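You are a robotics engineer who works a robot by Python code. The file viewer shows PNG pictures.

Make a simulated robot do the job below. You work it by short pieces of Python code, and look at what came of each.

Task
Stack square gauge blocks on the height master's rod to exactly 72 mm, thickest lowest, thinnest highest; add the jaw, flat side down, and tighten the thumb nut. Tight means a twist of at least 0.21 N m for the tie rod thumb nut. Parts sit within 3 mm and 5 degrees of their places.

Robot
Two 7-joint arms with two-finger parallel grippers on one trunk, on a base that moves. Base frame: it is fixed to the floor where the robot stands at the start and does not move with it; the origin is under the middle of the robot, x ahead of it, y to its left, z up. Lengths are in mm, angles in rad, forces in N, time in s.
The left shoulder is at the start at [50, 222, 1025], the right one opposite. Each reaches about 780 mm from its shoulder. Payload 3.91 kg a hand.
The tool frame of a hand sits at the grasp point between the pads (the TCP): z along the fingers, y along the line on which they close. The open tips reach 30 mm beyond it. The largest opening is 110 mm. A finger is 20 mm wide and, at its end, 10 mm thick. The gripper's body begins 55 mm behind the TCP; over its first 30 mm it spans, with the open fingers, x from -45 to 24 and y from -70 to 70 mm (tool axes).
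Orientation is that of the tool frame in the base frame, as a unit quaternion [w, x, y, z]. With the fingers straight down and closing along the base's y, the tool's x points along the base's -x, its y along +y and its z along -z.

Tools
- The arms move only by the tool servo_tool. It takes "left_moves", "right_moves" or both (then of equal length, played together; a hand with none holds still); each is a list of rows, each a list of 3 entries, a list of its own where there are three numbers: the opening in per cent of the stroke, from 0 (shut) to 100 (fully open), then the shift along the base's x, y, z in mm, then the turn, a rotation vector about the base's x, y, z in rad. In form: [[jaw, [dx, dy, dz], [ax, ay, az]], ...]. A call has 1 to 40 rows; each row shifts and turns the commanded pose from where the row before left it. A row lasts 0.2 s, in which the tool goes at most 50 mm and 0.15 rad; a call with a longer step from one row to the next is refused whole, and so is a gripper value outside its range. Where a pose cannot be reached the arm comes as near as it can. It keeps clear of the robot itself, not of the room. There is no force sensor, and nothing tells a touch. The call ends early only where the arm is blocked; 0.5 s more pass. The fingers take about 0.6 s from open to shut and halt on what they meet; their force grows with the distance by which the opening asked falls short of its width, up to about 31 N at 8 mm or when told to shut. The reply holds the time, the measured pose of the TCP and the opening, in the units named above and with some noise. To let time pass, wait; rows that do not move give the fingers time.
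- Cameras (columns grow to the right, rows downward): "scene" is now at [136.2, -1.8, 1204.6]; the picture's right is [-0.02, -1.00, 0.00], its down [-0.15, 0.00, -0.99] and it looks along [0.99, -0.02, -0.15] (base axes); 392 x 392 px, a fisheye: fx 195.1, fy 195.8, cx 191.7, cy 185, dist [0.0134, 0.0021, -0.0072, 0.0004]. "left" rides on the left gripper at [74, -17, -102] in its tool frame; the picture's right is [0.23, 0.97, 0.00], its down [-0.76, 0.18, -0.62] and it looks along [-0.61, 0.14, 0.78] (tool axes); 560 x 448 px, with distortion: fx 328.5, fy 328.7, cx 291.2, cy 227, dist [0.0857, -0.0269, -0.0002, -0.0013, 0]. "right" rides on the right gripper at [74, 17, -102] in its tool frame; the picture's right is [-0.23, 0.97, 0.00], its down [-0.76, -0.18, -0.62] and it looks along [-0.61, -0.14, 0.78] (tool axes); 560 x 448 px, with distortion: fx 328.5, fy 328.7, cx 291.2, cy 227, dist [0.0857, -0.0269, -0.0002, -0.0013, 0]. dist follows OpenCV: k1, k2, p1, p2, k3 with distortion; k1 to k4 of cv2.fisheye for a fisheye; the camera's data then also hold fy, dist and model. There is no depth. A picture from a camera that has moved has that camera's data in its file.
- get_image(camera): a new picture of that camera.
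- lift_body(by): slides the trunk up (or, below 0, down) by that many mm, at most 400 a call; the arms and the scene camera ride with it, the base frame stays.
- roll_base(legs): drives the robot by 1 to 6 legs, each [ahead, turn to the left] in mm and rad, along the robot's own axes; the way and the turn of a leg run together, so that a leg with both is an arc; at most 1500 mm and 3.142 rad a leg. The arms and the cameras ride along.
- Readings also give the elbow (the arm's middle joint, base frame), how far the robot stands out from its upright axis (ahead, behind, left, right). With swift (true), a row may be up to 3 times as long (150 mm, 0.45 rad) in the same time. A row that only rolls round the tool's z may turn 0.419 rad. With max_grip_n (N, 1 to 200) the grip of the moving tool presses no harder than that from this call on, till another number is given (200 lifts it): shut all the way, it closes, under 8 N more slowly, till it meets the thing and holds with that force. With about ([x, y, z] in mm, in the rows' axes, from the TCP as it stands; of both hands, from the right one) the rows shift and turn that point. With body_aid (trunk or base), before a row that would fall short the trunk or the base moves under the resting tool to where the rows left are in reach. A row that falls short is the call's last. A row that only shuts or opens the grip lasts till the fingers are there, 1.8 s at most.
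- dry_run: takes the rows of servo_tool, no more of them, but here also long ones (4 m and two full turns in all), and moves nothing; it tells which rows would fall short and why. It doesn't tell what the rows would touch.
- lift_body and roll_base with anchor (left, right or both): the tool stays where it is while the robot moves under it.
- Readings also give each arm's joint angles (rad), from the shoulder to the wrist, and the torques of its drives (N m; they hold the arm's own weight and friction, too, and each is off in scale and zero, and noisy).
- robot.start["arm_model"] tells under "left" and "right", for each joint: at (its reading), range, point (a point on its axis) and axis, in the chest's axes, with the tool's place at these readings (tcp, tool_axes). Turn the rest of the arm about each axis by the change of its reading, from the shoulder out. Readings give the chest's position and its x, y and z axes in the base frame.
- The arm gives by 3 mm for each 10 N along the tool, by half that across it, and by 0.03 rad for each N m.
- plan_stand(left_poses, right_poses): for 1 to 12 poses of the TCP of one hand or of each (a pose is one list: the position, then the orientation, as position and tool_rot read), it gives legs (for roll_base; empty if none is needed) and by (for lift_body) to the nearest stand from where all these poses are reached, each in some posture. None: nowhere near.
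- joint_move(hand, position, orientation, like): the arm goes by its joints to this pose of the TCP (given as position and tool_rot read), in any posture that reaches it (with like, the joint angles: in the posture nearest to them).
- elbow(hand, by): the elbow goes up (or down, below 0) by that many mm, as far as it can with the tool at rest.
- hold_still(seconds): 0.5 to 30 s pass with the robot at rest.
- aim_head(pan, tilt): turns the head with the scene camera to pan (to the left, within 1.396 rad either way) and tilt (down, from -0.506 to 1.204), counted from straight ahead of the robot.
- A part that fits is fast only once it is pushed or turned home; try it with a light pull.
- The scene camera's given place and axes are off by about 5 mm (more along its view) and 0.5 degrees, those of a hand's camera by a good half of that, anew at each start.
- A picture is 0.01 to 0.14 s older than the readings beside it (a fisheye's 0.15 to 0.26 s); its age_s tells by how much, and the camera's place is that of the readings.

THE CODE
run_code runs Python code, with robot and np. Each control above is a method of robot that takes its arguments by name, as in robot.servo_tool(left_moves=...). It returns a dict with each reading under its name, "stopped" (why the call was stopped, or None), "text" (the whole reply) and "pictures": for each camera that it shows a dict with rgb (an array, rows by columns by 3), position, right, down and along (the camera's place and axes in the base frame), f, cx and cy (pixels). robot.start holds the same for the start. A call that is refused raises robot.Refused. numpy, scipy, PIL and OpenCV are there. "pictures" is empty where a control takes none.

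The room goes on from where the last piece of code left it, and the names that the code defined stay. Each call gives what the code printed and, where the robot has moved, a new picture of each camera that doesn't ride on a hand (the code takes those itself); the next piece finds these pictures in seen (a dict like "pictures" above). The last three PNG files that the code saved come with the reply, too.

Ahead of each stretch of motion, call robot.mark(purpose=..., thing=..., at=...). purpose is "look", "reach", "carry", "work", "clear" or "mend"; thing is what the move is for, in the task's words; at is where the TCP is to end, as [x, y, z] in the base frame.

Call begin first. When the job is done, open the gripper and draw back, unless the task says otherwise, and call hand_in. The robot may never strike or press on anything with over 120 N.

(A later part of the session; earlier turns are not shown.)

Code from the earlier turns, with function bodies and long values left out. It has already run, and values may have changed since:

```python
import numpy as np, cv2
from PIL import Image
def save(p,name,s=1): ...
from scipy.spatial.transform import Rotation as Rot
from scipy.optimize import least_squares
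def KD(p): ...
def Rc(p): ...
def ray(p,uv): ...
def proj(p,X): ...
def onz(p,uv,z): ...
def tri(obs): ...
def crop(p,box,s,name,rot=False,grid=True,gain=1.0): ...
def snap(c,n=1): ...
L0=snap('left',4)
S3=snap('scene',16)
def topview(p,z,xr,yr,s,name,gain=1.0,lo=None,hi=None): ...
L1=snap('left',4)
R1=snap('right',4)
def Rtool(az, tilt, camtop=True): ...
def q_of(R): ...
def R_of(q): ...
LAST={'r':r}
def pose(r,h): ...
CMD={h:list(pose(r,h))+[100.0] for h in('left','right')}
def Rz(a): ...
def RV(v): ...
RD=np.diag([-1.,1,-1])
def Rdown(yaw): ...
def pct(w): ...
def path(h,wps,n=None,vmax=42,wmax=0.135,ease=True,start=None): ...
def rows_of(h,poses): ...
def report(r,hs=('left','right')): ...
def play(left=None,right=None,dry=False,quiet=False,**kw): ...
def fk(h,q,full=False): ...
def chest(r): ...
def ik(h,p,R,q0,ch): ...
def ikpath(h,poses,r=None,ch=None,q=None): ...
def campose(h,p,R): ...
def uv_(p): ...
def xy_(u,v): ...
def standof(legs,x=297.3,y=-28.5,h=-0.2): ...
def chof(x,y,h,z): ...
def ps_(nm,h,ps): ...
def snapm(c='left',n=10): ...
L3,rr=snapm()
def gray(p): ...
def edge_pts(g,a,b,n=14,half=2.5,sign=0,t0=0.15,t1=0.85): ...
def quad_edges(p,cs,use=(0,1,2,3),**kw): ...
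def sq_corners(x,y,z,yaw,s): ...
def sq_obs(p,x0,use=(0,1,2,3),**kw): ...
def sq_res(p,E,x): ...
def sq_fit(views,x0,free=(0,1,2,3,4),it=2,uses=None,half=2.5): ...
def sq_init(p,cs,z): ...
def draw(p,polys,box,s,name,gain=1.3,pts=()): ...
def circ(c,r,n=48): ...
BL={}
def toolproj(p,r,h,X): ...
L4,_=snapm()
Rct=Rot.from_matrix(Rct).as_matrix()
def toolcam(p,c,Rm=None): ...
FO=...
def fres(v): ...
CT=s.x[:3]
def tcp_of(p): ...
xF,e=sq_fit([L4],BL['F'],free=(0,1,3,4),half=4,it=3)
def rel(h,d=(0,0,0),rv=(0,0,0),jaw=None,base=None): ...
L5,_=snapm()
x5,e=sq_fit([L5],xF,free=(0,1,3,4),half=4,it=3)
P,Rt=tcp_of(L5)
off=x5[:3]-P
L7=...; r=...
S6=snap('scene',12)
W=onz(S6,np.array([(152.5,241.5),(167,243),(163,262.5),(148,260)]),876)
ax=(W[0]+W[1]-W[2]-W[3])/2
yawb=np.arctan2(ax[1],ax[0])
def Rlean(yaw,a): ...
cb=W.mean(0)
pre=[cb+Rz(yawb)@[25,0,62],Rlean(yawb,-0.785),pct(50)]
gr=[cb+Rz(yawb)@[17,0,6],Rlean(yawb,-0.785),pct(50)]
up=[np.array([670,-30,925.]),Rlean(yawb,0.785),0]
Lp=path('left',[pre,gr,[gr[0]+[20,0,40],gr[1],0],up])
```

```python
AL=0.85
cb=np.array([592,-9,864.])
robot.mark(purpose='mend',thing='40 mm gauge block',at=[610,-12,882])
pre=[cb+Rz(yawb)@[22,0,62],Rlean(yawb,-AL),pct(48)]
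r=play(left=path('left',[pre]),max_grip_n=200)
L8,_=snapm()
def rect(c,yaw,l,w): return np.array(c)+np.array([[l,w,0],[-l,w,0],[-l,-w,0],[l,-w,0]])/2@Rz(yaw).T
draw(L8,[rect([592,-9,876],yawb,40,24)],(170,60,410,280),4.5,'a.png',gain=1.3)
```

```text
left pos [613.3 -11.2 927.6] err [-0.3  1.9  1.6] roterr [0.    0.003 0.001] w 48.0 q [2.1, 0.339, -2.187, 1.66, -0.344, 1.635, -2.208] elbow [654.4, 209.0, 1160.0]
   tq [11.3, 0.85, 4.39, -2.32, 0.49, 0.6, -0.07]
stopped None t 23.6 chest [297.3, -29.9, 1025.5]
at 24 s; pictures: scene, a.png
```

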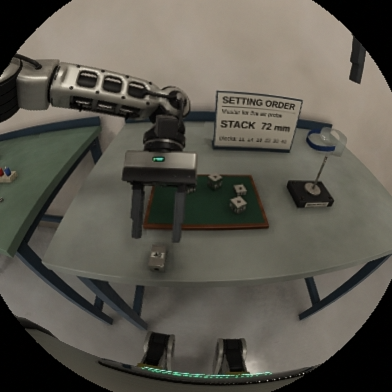

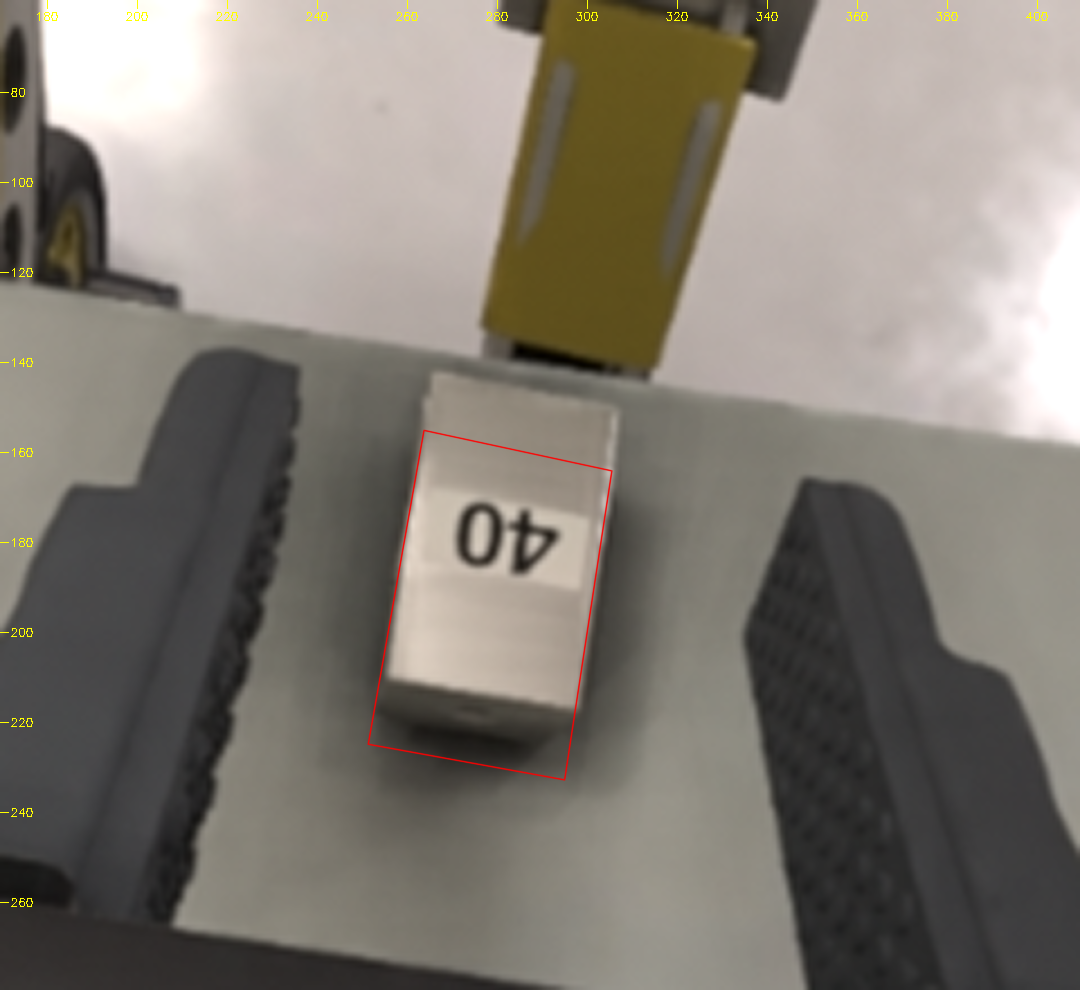

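```python
def rect_fit(p,cs,l,w,x0):
    cs=np.array(cs,float)
    E=quad_edges(p,cs) if False else None
    g=gray(p);pts=[edge_pts(g,cs[i],cs[(i+1)%4],half=1.5) for i in range(4)]
    def f(x):
        out=[]
        for q in pts:
            W=(onz(p,q,x[2])-x[:3])@Rz(x[3])
            m=W.mean(0)
            out.append(np.abs(W[:,0])-l/2 if abs(m[0])/l>abs(m[1])/w else np.abs(W[:,1])-w/2)
        return np.concatenate(out)
    s=least_squares(f,x0,loss='soft_l1',f_scale=0.15);return s.x,np.sqrt(np.mean(s.fun**2)),np.vstack(pts)
xr,e,pts=rect_fit(L8,[(265.5,142),(307,150.5),(296.5,217),(255,209.5)],40,24,[584,-9,876,-0.18])
P,Rt=tcp_of(L8);print(xr.round(3),e,'tcp by cam',P.round(1),'rot',Rot.from_matrix(Rt@CMD['left'][1].T).as_rotvec().round(3))
draw(L8,[rect(xr[:3],xr[3],40,24)],(235,125,325,240),8,'a.png',gain=1.1,pts=pts)
crop(L8,(0,0,560,300),2.5,'b.png',gain=1.1)
print(uv_(onz(L8,(220,132.5),xr[2]-24)),uv_(onz(L8,(400,157),xr[2]-24)))
```

```text
[ 5.83365e+02 -7.14300e+00  8.74851e+02 -1.68000e-01] 0.1565583582168795 tcp by cam [613.3 -13.3 928.5] rot [-0.     0.003  0.002]
[547.84143353  16.41705646] [546.99332855 137.06430619]
at 24 s; pictures: a.png, b.png
```

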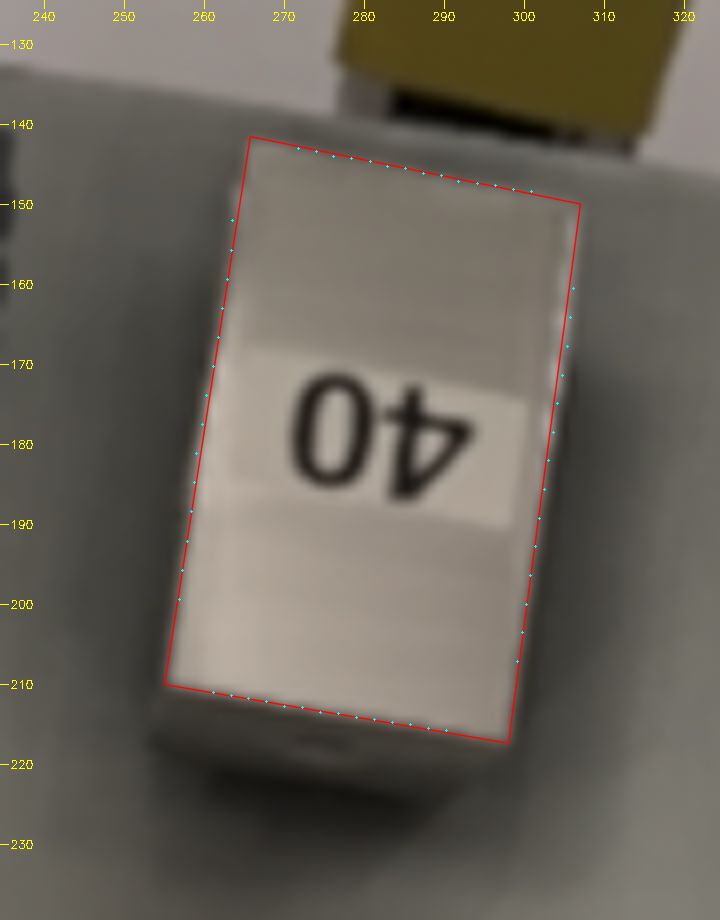

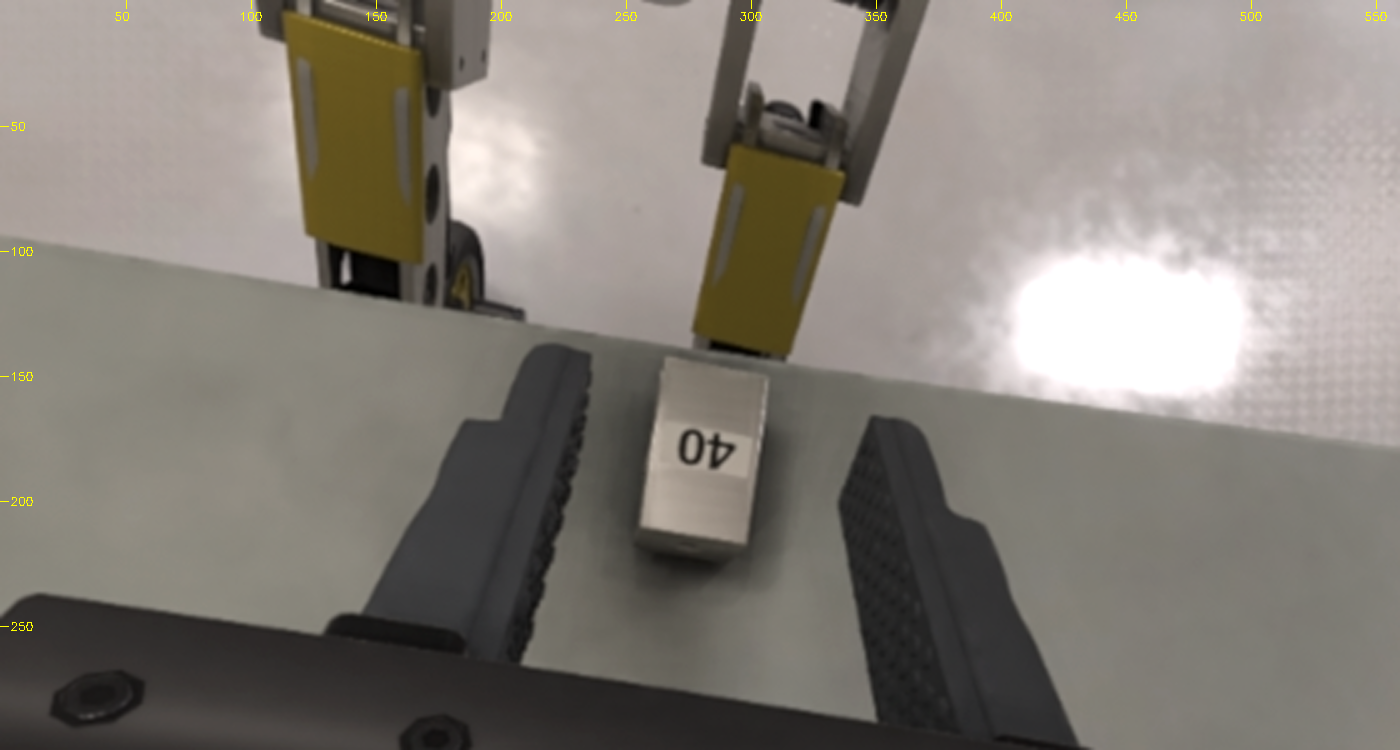

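```python
tgt=np.array([xr[0],xr[1],0])+Rz(xr[3])@[17,0,0]+[0,0,880.4]
d=tgt-P;print(d)
r=play(left=path('left',[rel('left',d*[1,1,0.45],(0,0,0.016),pct(42)),rel('left',d,(0,0,0.016),pct(40))],n=5))
L9,_=snapm();P9,_=tcp_of(L9)
cs9=proj(L9,rect(xr[:3],xr[3],40,24));x9,e,_=rect_fit(L9,cs9,40,24,xr);print('tcp',P9.round(1),'block',x9.round(2),e,'rel',(Rz(x9[3]).T@(x9[:3]-P9)).round(1))
r=play(left=[rel('left',jaw=0)]*3)
L10,_=snapm()
r=play(left=path('left',[rel('left',(2,0,12))],n=3)+[rel('left',(2,0,12))]*2)
L11,_=snapm()
Image.fromarray(np.hstack([draw(p,[],(220,110,370,290),3,None,gain=1.2) for p in(L9,L10,L11)])).save('a.png')
```

```text
[-13.19699126   3.29773083 -48.11080758]
left pos [600.4  -9.8 879.3] err [-0.  -0.   1.4] roterr [-0.     0.003  0.003] w 41.3 q [2.012, 0.349, -2.213, 1.724, -0.414, 1.511, -2.199] elbow [666.9, 212.9, 1137.4]
   tq [11.73, 0.63, 4.34, -1.39, 0.53, 0.44, -0.08]
stopped None t 25.0 chest [297.3, -30.0, 1025.5]
tcp [599.4 -11.4 879.9] block [ 5.8274e+02 -7.4300e+00  8.7424e+02 -1.7000e-01] 0.07430022453376131 rel [-17.1   1.1  -5.7]
left pos [600.4  -9.8 879.3] err [-0.  -0.   1.4] roterr [-0.002  0.003  0.004] w 23.9 q [2.012, 0.349, -2.211, 1.724, -0.414, 1.511, -2.201] elbow [666.9, 212.9, 1137.4]
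   tq [11.46, 0.54, 4.49, -1.69, 0.51, 0.5, -0.05]
stopped None t 25.9 chest [297.3, -29.9, 1025.5]
left pos [603.5  -9.4 890.8] err [1.1 0.4 0.9] roterr [-0.     0.003  0.003] w 23.9 q [2.032, 0.36, -2.196, 1.719, -0.403, 1.541, -2.189] elbow [664.2, 216.0, 1140.7]
   tq [12.26, -0.23, 4.93, -1.84, 0.75, 0.72, -0.09]
stopped None t 27.0 chest [297.4, -30.0, 1025.5]
at 27 s; pictures: scene, a.png
```

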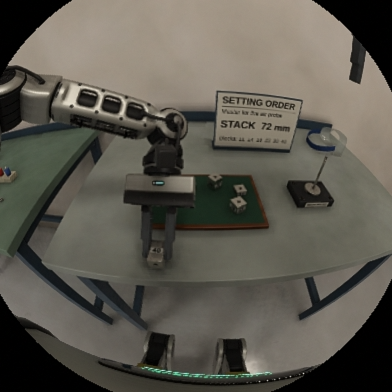

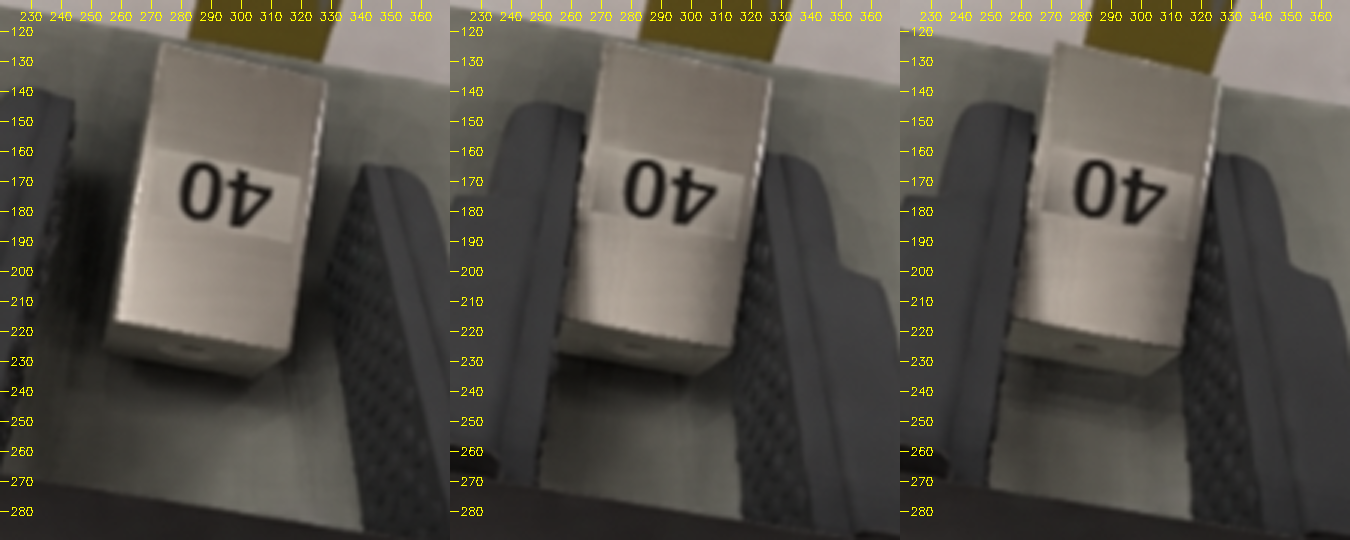

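```python
R_now=CMD['left'][1]; yb=-0.17
ob=R_now.T@(Rz(yb)@[-17.1,0,-17.7])   # block centre in tool frame
c_now=CMD['left'][0]+R_now@ob;print(c_now)
axis_y=Rz(yb)@[0,1,0]
wps=[]
for f,c in((0.1,[600,-10,895]),(0.35,[630,-16,902]),(0.6,[662,-22,902]),(0.85,[690,-27,898]),(1.0,[700,-29,890])):
    R=RV(-axis_y*np.pi/2*f)@R_now; wps.append([np.array(c)-R@ob,R,0])
Lp=path('left',wps,wmax=0.12);print(len(Lp),ikpath('left',Lp))
robot.mark(purpose='mend',thing='40 mm gauge block',at=[float(x) for x in wps[-1][0].round()])
r=play(left=Lp)
L12,_=snapm();P12,R12=tcp_of(L12);print('block centre est',(P12+R12@ob).round(1))
cc=P12+R12@ob
draw(L12,[sq_corners(*BL['A']),sq_corners(*BL['B']),sq_corners(*BL['C']),sq_corners(cc[0],cc[1],cc[2]-20,yb,24),sq_corners(cc[0],cc[1],cc[2]+20,yb,24)],(60,20,420,290),3.5,'a.png',gain=1.2)
```

```text
[585.56996944  -6.87812062 872.18919242]
16 (array([ 2.63,  0.14, -2.36,  2.4 , -1.9 ,  0.85, -0.88]), np.float64(0.0))
left pos [682.3 -26.9 908.4] err [-0.3 -0.9  1.3] roterr [-0.002  0.003  0.   ] w 23.9 q [2.478, 0.279, -2.241, 2.396, -1.911, 1.038, -0.97] elbow [586.5, 207.5, 1247.3]
   tq [9.04, 1.27, 2.84, -2.92, -0.58, 0.51, -0.1]
stopped None t 30.7 chest [297.4, -29.9, 1026.3]
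block centre est [697.7 -29.  890.9]
at 31 s; pictures: scene, a.png
```

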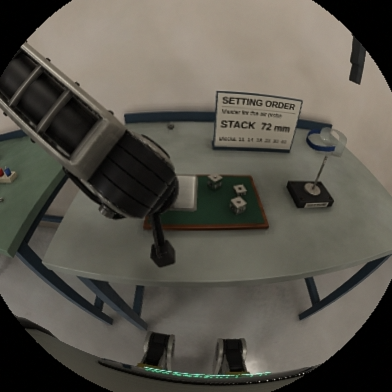

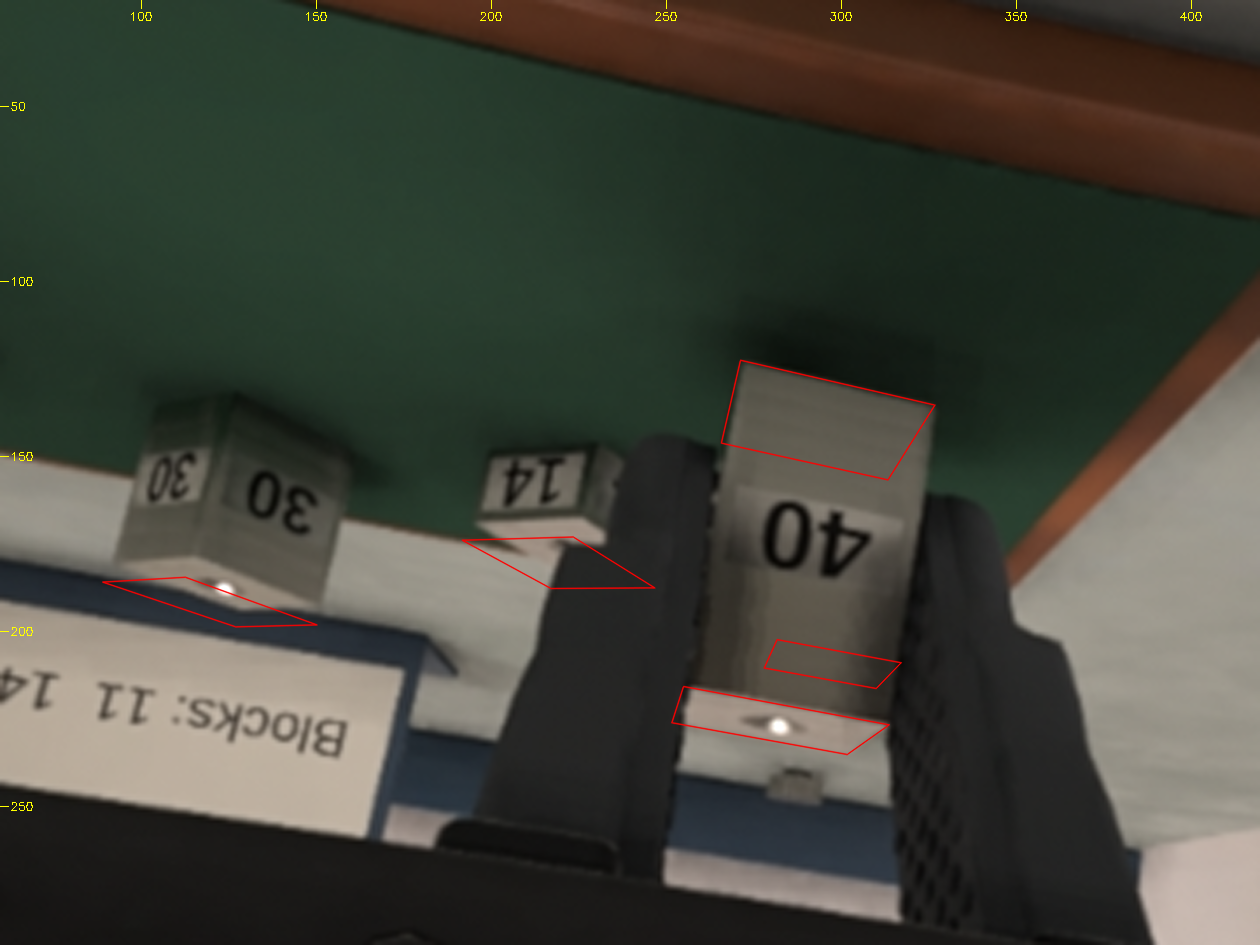

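```python
def zfor(p,uv,xy):
    d=ray(p,uv);o=p['position'];t=(np.array(xy)-o[:2])@d[:2]/(d[:2]@d[:2]);return (o+t*d).round(1)
cC=sq_corners(*BL['C']);cB=sq_corners(*BL['B']);print(cC.round(1),cB.round(1))
print(proj(L12,cC).round(1),proj(L12,cB).round(1))
print('C bottom',zfor(L12,(126,131.5),cC[1,:2]),'top',zfor(L12,(116,178),cC[1,:2]))
print('B bottom',zfor(L12,(230.5,146),cB[1,:2]),'top',zfor(L12,(226.5,167.5),cB[1,:2]))
crop(L12,(80,115,250,205),7,'a.png',gain=1.8)
crop(L12,(272,228,304,256),24,'b.png',gain=1.5)
```

```text
[[ 761.7 -116.9  893. ]
 [ 741.  -129.4  893. ]
 [ 753.5 -150.1  893. ]
 [ 774.2 -137.6  893. ]] [[760.2 -58.1 877. ]
 [738.7 -68.8 877. ]
 [749.4 -90.3 877. ]
 [770.9 -79.6 877. ]]
[[150.1 198. ]
 [112.5 184.4]
 [ 88.9 185.8]
 [126.8 198.6]] [[246.6 187.5]
 [223.3 172.9]
 [191.6 173.9]
 [216.9 187.6]]
C bottom [ 741.  -129.6  860.3] top [ 741.5 -128.7  888.9]
B bottom [738.9 -67.8 860. ] top [739.  -67.7 873.4]
at 31 s; pictures: a.png, b.png
```

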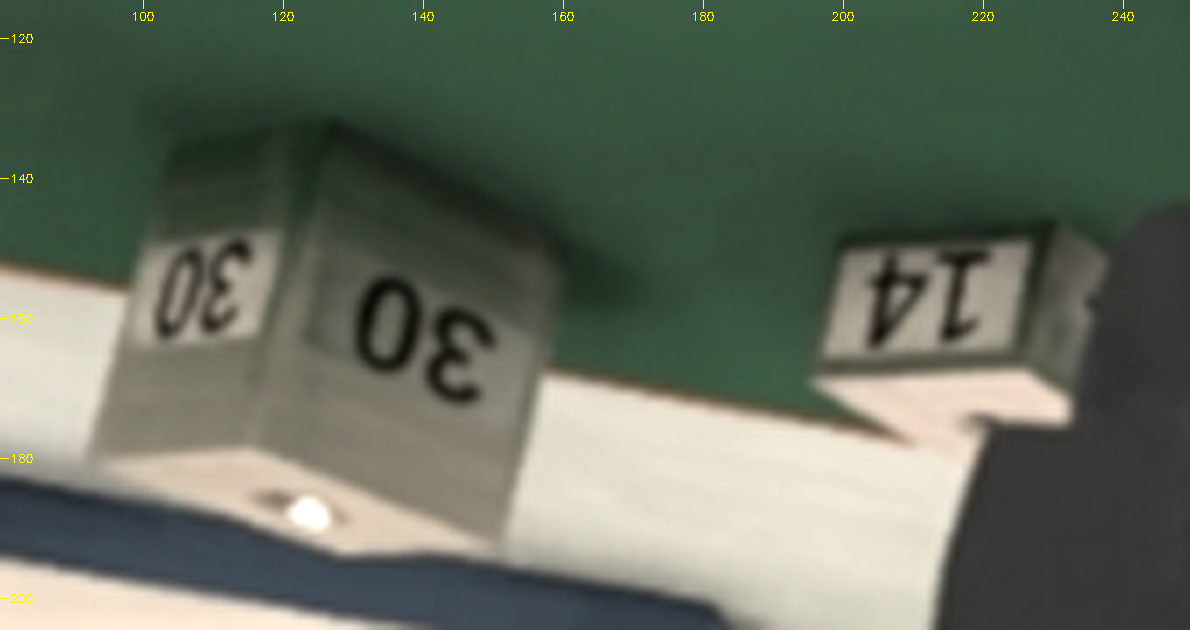

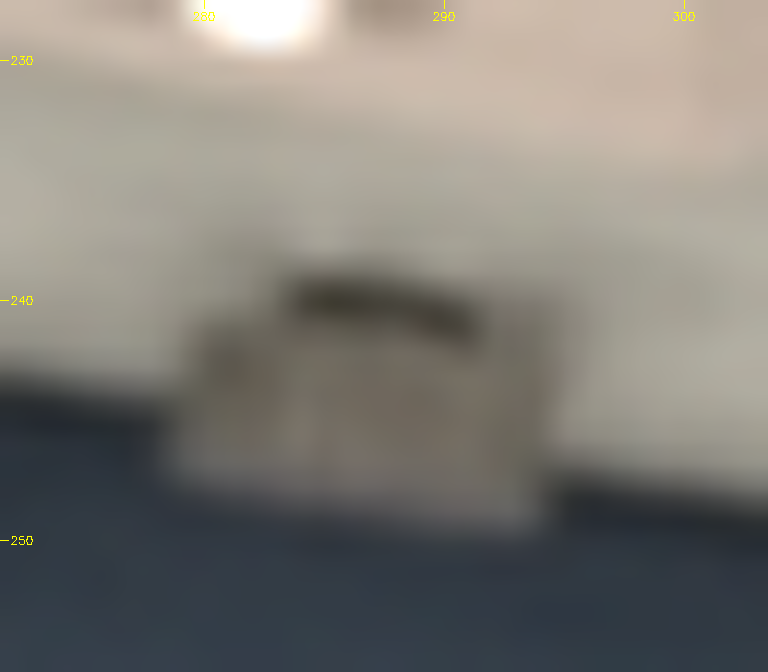

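```python
r=play(left=path('left',[rel('left',(0,0,-11.6))],n=4))
L13,_=snapm()
r=play(left=[rel('left',jaw=pct(34)),rel('left',jaw=pct(44))])
cblk=CMD['left'][0]+CMD['left'][1]@ob
Lp=path('left',[[cblk+[0,0,31],Rdown(yb),pct(40)]])
r=play(left=Lp)
L14,_=snapm();P14,R14=tcp_of(L14)
x14,e=sq_fit([L14],[P14[0],P14[1],900,yb,24],free=(0,1,3,4),half=5,it=3);print(x14.round(2),e,'offset',(x14[:3]-P14).round(2),Rot.from_matrix(R14@RD.T).as_rotvec().round(3))
Image.fromarray(np.hstack([draw(L13,[],(220,90,370,290),4,None,gain=1.3),draw(L14,[sq_corners(*x14)],(220,90,370,290),4,None,gain=1.3)])).save('a.png')
```

```text
left pos [682.3 -28.1 897.9] err [-0.3 -2.1  2.4] roterr [-0.001  0.001  0.003] w 23.9 q [2.442, 0.258, -2.255, 2.395, -1.96, 1.049, -0.929] elbow [597.2, 197.1, 1239.6]
   tq [7.13, 0.28, 2.8, -2.35, -0.48, 0.22, -0.05]
stopped None t 31.6 chest [297.3, -29.9, 1026.4]
left pos [681.  -26.4 897.3] err [-1.6 -0.4  1.8] roterr [-0.001  0.001  0.003] w 43.9 q [2.438, 0.257, -2.255, 2.398, -1.965, 1.052, -0.92] elbow [596.5, 198.8, 1241.7]
   tq [8.83, 0.59, 2.75, -2.87, -0.43, 0.46, -0.12]
stopped None t 32.6 chest [297.3, -29.9, 1026.3]
left pos [700.  -29.5 911.4] err [ 0.  -0.5  2. ] roterr [-0.004  0.004  0.002] w 40.4 q [2.248, 0.414, -2.119, 1.862, -1.011, 1.211, -1.939] elbow [631.9, 237.0, 1191.9]
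   tq [10.92, -0.1, 4.59, -2.91, -0.1, 0.01, -0.05]
stopped None t 34.6 chest [297.4, -29.2, 1025.4]
[ 6.9832e+02 -3.1020e+01  9.0000e+02 -1.7000e-01  2.4250e+01] 0.06751755587884319 offset [ -0.28  -0.13 -10.97] [-0.005  0.002 -0.17 ]
at 35 s; pictures: scene, a.png
```

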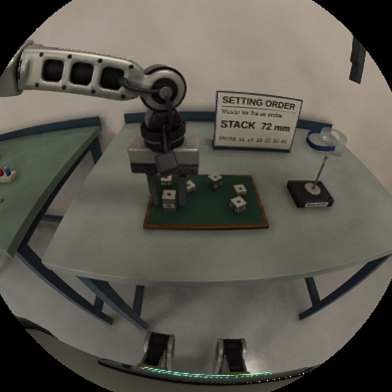

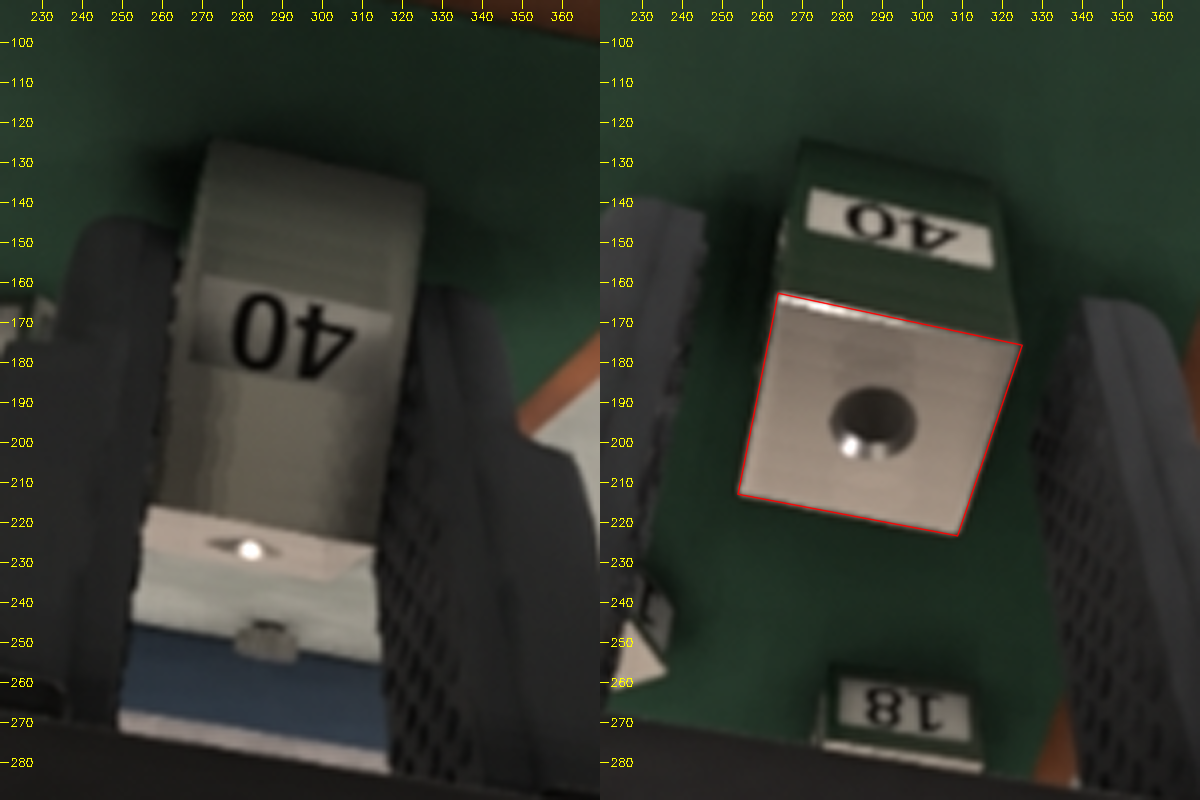

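```python
robot.mark(purpose='reach',thing='40 mm gauge block',at=[699,-30,909])
a=rel('left',(0,0,-2),(0.004,-0.003,0),pct(33))
r=play(left=[a,a]+[rel('left',jaw=0,base=a)]*4)
L15,_=snapm()
robot.mark(purpose='carry',thing='40 mm gauge block',at=[712,-375,924])
r=play(left=path('left',[rel('left',(0,0,12))],n=3))
L16,_=snapm()
Image.fromarray(np.hstack([draw(p,[],(220,90,370,290),4,None,gain=1.3) for p in(L15,L16)])).save('a.png')
```

```text
left pos [700.  -29.8 909.6] err [ 0.  -0.8  2.2] roterr [-0.002  0.003 -0.   ] w 24.0 q [2.246, 0.407, -2.121, 1.864, -1.018, 1.211, -1.932] elbow [632.9, 234.9, 1190.9]
   tq [11.12, 0.6, 4.81, -2.84, -0.07, 0.07, -0.08]
stopped None t 36.1 chest [297.3, -29.3, 1025.4]
left pos [699.2 -30.5 921.8] err [-0.8 -1.5  2.4] roterr [-0.     0.001 -0.   ] w 24.0 q [2.264, 0.412, -2.103, 1.857, -1.0, 1.241, -1.939] elbow [624.1, 236.9, 1193.4]
   tq [11.38, 0.08, 4.85, -3.49, -0.01, 0.14, -0.16]
stopped None t 37.0 chest [297.4, -29.3, 1025.4]
at 37 s; pictures: scene, a.png
```

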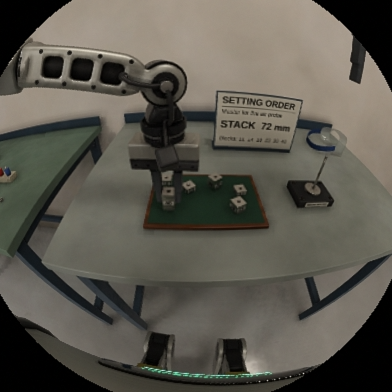

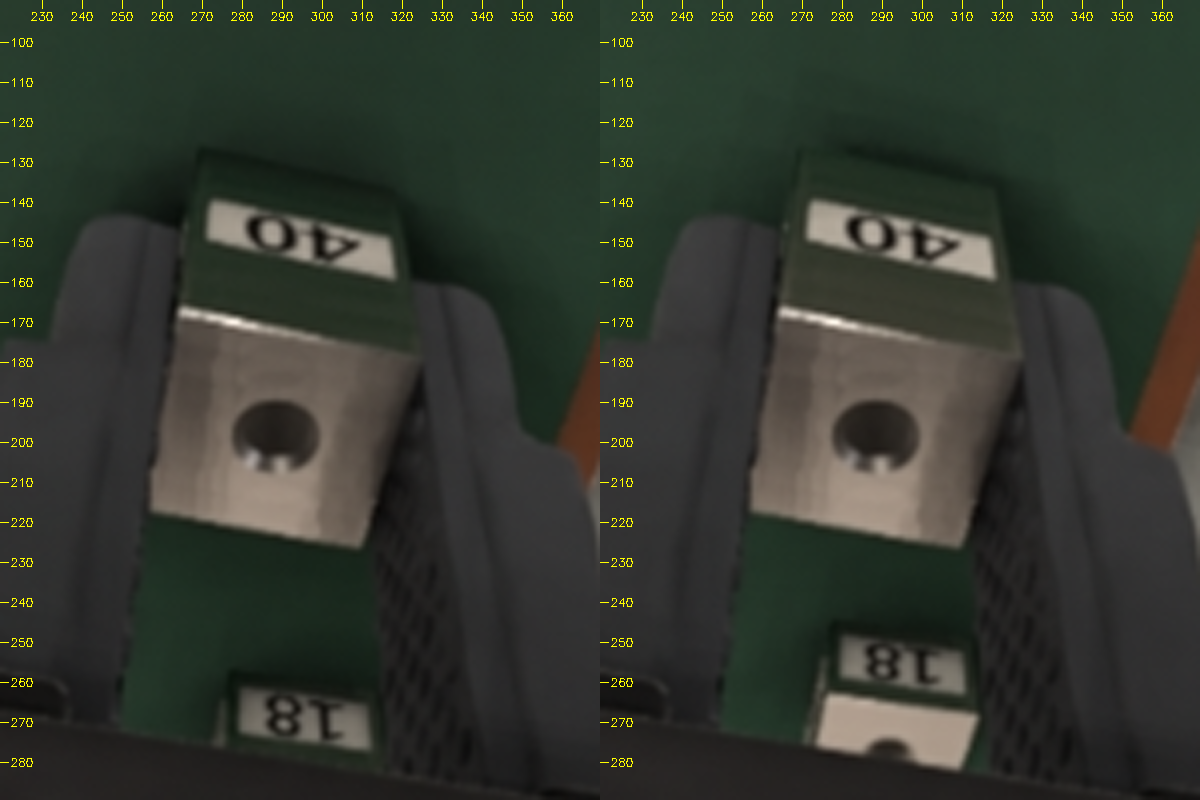

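```python
ch=chest(LAST['r'])
def inchest(X): return (ch[1].T@(np.array(X)-[ch[0][0],ch[0][1],0])).round()
print('wheel',inchest(onz(L8,(185,115),80)),inchest(onz(L8,(208,125),40)),inchest(onz(L8,(185,88),80)))
for nm,uv,z in(('kneeL',(157,335),550),('kneeR',(232,340),550)): print(nm,inchest(onz(S6,uv,z)))
print('leg left foot',uv_(onz(S3,(139,318),0)).round(),'leg right foot',uv_(onz(S3,(285,299),0)).round())
crop(S6,(0,280,392,392),3.3,'a.png',gain=1.5)
crop(L8,(80,0,400,150),4,'b.png',gain=1.3)
```

```text
wheel [-128. -172.   80.] [-133. -109.   40.] [-212. -189.   80.]
kneeL [180. 112. 550.]
kneeR [184. -99. 550.]
leg left foot [561. 269.] leg right foot [ 566. -654.]
at 37 s; pictures: a.png, b.png
```

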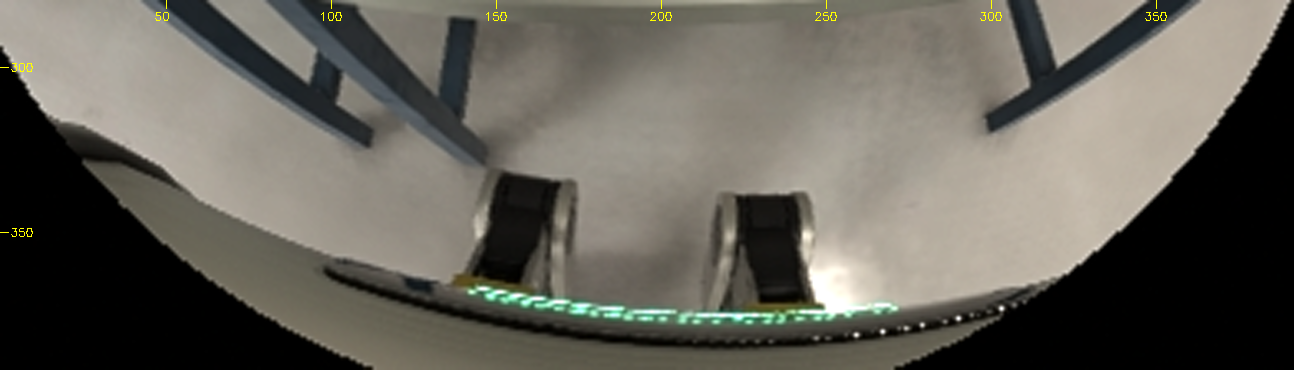

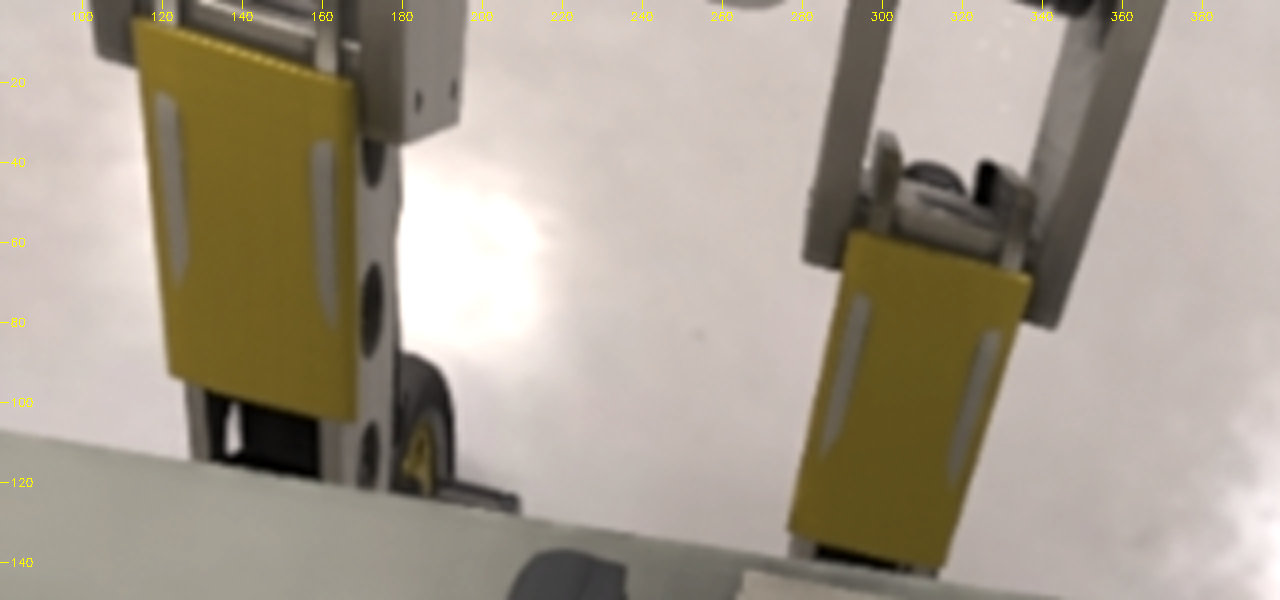

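```python
def resync(r,hs=('left','right')):
    LAST['r']=r
    for h in hs: CMD[h]=list(pose(r,h))+[CMD[h][2]]
r=robot.lift_body(by=105);resync(r);print(r['left_position'],r['left_width'],r['stopped'])
if r['left_width']>20:
    r=robot.roll_base(legs=[[0,-0.6]]);resync(r);report(r);print(r['robot x, y, heading'],r['stands out'])
L17,_=snapm()
crop(L17,(0,0,560,300),2.5,'a.png',gain=1.3)
W=onz(R1,np.array([(271.7,107.7),(343.3,83.3),(353.7,130.5),(287,150.5)]),874);print(W.round(1),W.mean(0),np.arctan2(*((W[2]+W[3]-W[0]-W[1])[1::-1])),np.arctan2(*((W[1]+W[2]-W[0]-W[3])[1::-1]))-np.pi/2)
```

```text
[699.4, -28.9, 1025.2] 24.0 None
left pos [ 629.8 -256.3 1026.9] err [0. 0. 0.] roterr [0. 0. 0.] w 24.0 q [2.271, 0.41, -2.115, 1.857, -0.991, 1.232, -1.946] elbow [719.2, 4.1, 1303.9]
   tq [11.33, 0.48, 5.4, -3.36, -0.05, 0.03, -0.04]
right pos [ 376.9 -495.5 1284.1] err [0. 0. 0.] roterr [0. 0. 0.] w 110.0 q [-0.323, 2.555, 0.761, 1.328, -0.684, 1.894, -2.677] elbow [134.2, -393.2, 1365.5]
   tq [7.63, 4.74, 3.16, -4.33, 0.08, 0.05, -0.03]
stopped None t 41.0 chest [297.2, -29.8, 1130.6]
[296.6, -29.6, -0.797] [440.0, 293.0, 392.0, 449.0]
[[ 674.9 -415.4  874. ]
 [ 685.1 -327.3  874. ]
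 [ 744.1 -333.3  874. ]
 [ 733.1 -422.1  874. ]] [ 709.3035978  -374.52837272  874.        ] -0.1078157626408331 -0.11944072774872794
at 41 s; pictures: scene, a.png
```

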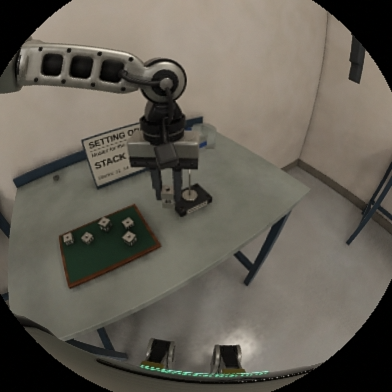

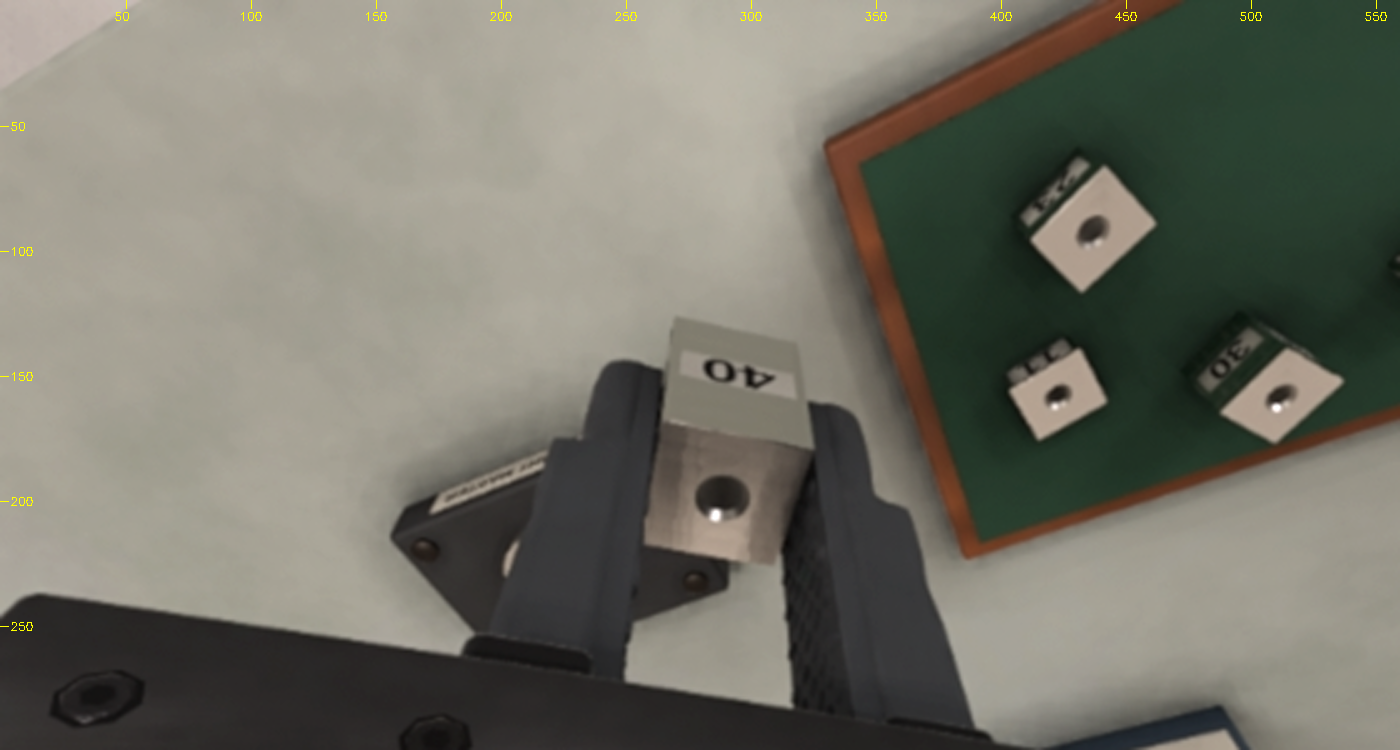

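```python
YB=-0.11
def camat(P,R): 
    d=dict(L17);d['position']=np.array(P)+R@CT;d['right'],d['down'],d['along']=(R@Rct).T;return d
for P in ([705,-325,1075],[715,-335,1070],[700,-310,1050],[710,-375,1070],[710,-375,1050],[710,-375,1025]):
    print(P,proj(camat(P,Rdown(YB)),[[710,-375,967],[710,-375,874]]).round().tolist())
Lp=path('left',[([715,-335,1072],Rdown(YB),0)])
print(ikpath('left',Lp))
r=play(left=Lp)
M1,_=snapm()
crop(M1,(130,0,410,220),4.5,'a.png',gain=1.4)
```

```text
[705, -325, 1075] [[209.0, 109.0], [230.0, 70.0]]
[715, -335, 1070] [[224.0, 98.0], [242.0, 60.0]]
[700, -310, 1050] [[175.0, 130.0], [207.0, 83.0]]
[710, -375, 1070] [[289.0, 114.0], [290.0, 74.0]]
[710, -375, 1050] [[289.0, 127.0], [290.0, 81.0]]
[710, -375, 1025] [[289.0, 146.0], [290.0, 91.0]]
(array([ 2.2 ,  0.23, -2.18,  1.25, -0.84,  1.41, -1.69]), np.float64(0.0))
left pos [ 712.9 -334.4 1069.9] err [-2.1  0.6 -2.1] roterr [ 0.002 -0.006 -0.004] w 24.0 q [2.197, 0.232, -2.18, 1.255, -0.853, 1.414, -1.686] elbow [698.2, -47.4, 1292.9]
   tq [14.05, 0.63, 4.51, -4.44, 0.02, 0.17, -0.1]
stopped None t 43.2 chest [296.9, -29.9, 1130.3]
at 43 s; pictures: scene, a.png
```

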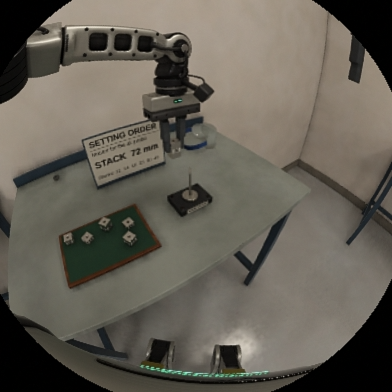

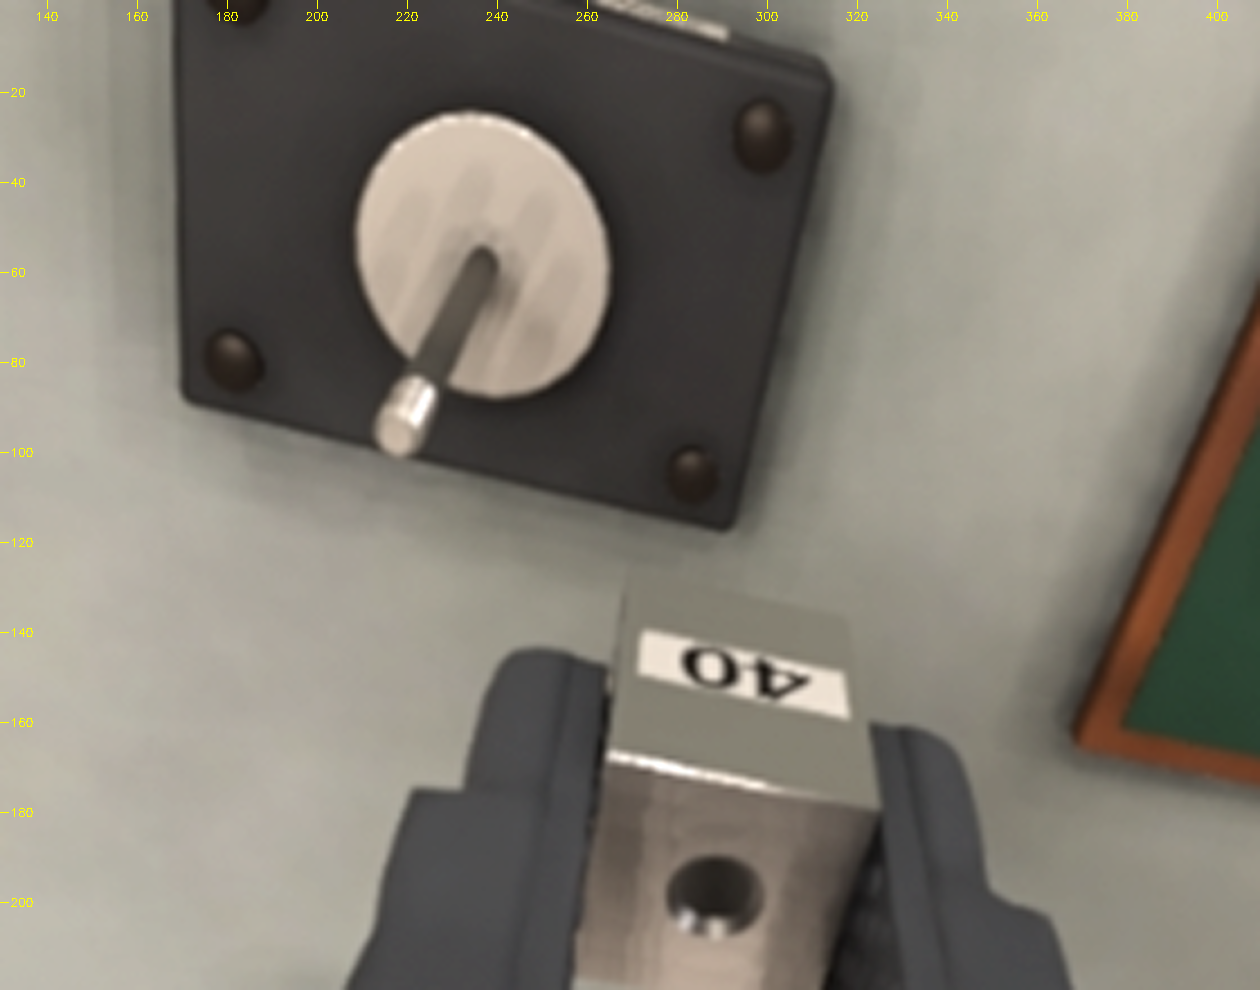

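```python
def und(p,uv):
    K,D=KD(p);n=cv2.undistortPointsIter(np.array(uv,float).reshape(-1,1,2),K,D,None,None,(3,50,1e-9)).reshape(-1,2);return np.c_[n,np.ones(len(n))]
HT=dict(F=40,A=18,B=14,C=30,D=11,E=23)
BL['E']=sq_fit([L7],sq_init(L7,[(77.5,30),(107,20),(128,57),(101,66)],883),free=(0,1,3,4))[0]
views={'L0':(L0,'AE'),'L1':(L1,'ABC'),'L3':(L3,'FACD'),'L4':(L4,'FAC'),'L5':(L5,'F'),'L7':(L7,'BCDE'),'L17':(L17,'CDE')}
OBS=[];ims=[]
for vn,(p,ks) in views.items():
    for k in ks:
        x0=BL[k].copy();x0[2]=860+HT[k]
        x,e=sq_fit([p],x0,free=(0,1,3),half=6,it=4)
        x,e=sq_fit([p],x,free=(0,1,3,4),half=2,it=2)
        E=sq_obs(p,x,half=1.5)
        print(vn,k,x.round(2),round(e,3))
        if e<0.2:
            for i,pts in E.items(): OBS.append((vn,k,i,und(p,pts)))
vns=list(views);bks='FABCDE'
def cam_corr(p,he,dv):
    Rcam=Rc(p);C=p['position']+Rcam@he[:3]+dv[:3];Rm=RV(dv[3:])@Rcam@RV(he[3:]);return C,Rm
def ba_res(v):
    he=v[:6];zm,size,bias=v[6:9];B=v[9:27].reshape(6,3);DV=v[27:].reshape(-1,6);out=[]
    cams={vn:cam_corr(views[vn][0],he,DV[j]) for j,vn in enumerate(vns)}
    for vn,k,i,n in OBS:
        C,Rm=cams[vn];b=B[bks.index(k)];cs=(sq_corners(b[0],b[1],zm+HT[k],b[2],size)-C)@Rm
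        l=np.cross(cs[i],cs[(i+1)%4]);l/=np.hypot(l[0],l[1])
        if l@cs.mean(0)>0:l=-l
        out.append((n@l*328.5-bias)/0.25)
    out+= [he[:3]/2.5,he[3:]/0.006,(DV[:,:3]/0.8).ravel(),(DV[:,3:]/0.002).ravel(),[bias/0.3,(size-23.8)/0.4]]
    return np.concatenate(out)
v0=np.r_[np.zeros(6),860,24,0,np.array([[BL[k][0],BL[k][1],BL[k][3]] for k in bks]).ravel(),np.zeros(6*len(vns))]
s=least_squares(ba_res,v0,loss='soft_l1',x_scale='jac')
v=s.x;cov=np.linalg.inv(s.jac.T@s.jac);sd=np.sqrt(np.diag(cov))
np.set_printoptions(suppress=True,linewidth=150)
print('he',v[:6].round(4),sd[:6].round(4));print('zm,size,bias',v[6:9].round(2),sd[6:9].round(2));print(v[9:27].reshape(6,3).round(3));print(v[27:].reshape(-1,6).round(4));print(np.sqrt(np.mean(s.fun**2)))
print('cam in tool',np.array([74,-17,-102])+Rct@v[:3])
Rct2=Rct@RV(v[3:6])
def fres(u):
    c=toolcam(L4,u[:3],Rct2);return np.concatenate([proj(c,[sx*u[4],sy*(w/2+u[3]),30])-uv for w,sx,sy,uv in FO])
s2=least_squares(fres,[74,-17,-102,0,10]);print(s2.x.round(2),s2.fun.round(1))
```

```text
L0 A [ 7.7981e+02 -2.4110e+01  8.7800e+02 -1.2000e-01  2.4940e+01] 0.306
L0 E [ 6.7978e+02 -1.6780e+02  8.8300e+02  3.6000e-01  2.4660e+01] 0.183
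L1 A [ 7.8293e+02 -2.2480e+01  8.7800e+02 -1.5000e-01  2.4570e+01] 0.157
L1 B [ 7.5528e+02 -7.2460e+01  8.7400e+02  4.7000e-01  2.4500e+01] 0.152
L1 C [ 7.5834e+02 -1.3233e+02  8.9000e+02  5.4000e-01  2.4520e+01] 0.103
L3 F [ 6.9728e+02 -2.7810e+01  9.0000e+02 -1.8000e-01  2.4330e+01] 0.079
L3 A [ 7.8393e+02 -2.4510e+01  8.7800e+02 -1.4000e-01  2.4530e+01] 0.137
L3 C [ 7.5905e+02 -1.3474e+02  8.9000e+02  5.4000e-01  2.4410e+01] 0.078
L3 D [ 7.3576e+02 -1.8981e+02  8.7100e+02  1.1000e-01  2.4430e+01] 0.114
L4 F [ 6.9709e+02 -2.5830e+01  9.0000e+02 -1.8000e-01  2.4430e+01] 0.085
L4 A [ 7.8389e+02 -2.2330e+01  8.7800e+02 -1.3000e-01  2.4470e+01] 0.125
L4 C [ 7.5932e+02 -1.3319e+02  8.9000e+02  5.5000e-01  2.4440e+01] 0.065
L5 F [ 6.9699e+02 -2.7770e+01  9.0000e+02 -1.8000e-01  2.4200e+01] 0.075
L7 B [ 7.548e+02 -7.342e+01  8.740e+02  4.700e-01  2.435e+01] 0.172
L7 C [ 7.5776e+02 -1.3342e+02  8.9000e+02  5.5000e-01  2.4460e+01] 0.108
L7 D [ 7.3467e+02 -1.8839e+02  8.7100e+02  1.1000e-01  2.4420e+01] 0.09
L7 E [ 6.8163e+02 -1.6719e+02  8.8300e+02  3.5000e-01  2.4330e+01] 0.093
L17 C [ 7.5622e+02 -1.3185e+02  8.9000e+02  5.5000e-01  2.4400e+01] 0.093
L17 D [ 7.3279e+02 -1.8688e+02  8.7100e+02  1.0000e-01  2.4510e+01] 0.146
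L17 E [ 6.7971e+02 -1.6566e+02  8.8300e+02  3.5000e-01  2.4580e+01] 0.067
he [ 3.0102  1.3266  1.05   -0.0002  0.     -0.0002] [2.1989 2.3761 2.509  0.0018 0.0028 0.0034]
zm,size,bias [859.19  24.13   0.21] [3.05 0.13 0.04]
[[ 698.124  -23.867   -0.177]
 [ 784.795  -20.488   -0.14 ]
 [ 756.988  -70.713    0.468]
 [ 760.037 -130.942    0.548]
 [ 736.749 -186.092    0.111]
 [ 683.529 -164.849    0.353]]
[[ 0.3731  0.2163  0.2482  0.0005 -0.002   0.0009]
 [-0.2089 -0.1778  0.9952 -0.0017 -0.0001 -0.0006]
 [-0.1169  0.6832 -0.1757  0.0002  0.0021  0.0007]
 [-0.363  -1.0911 -1.3608  0.0007 -0.0004 -0.0014]
 [-0.4399  0.6793  0.2195  0.0008  0.0038  0.0002]
 [ 0.3222 -0.1866  0.4059  0.0001  0.0006 -0.0004]
 [ 0.4574 -0.2577 -0.8209 -0.0028 -0.0015  0.0005]]
0.5622740934384564
cam in tool [  73.0352015   -13.68446713 -102.00452012]
[  72.39  -15.57 -102.42    0.96    9.67] [-0.2  0.2 -0.1  0.4  0.2 -0.6 -0.2 -0.1  0.  -0.1 -0.1 -0.2  0.1 -0.2  0.   0.7  0.1  0.   0.3 -0.1]
at 43 s; pictures: none, as the robot has not moved
```

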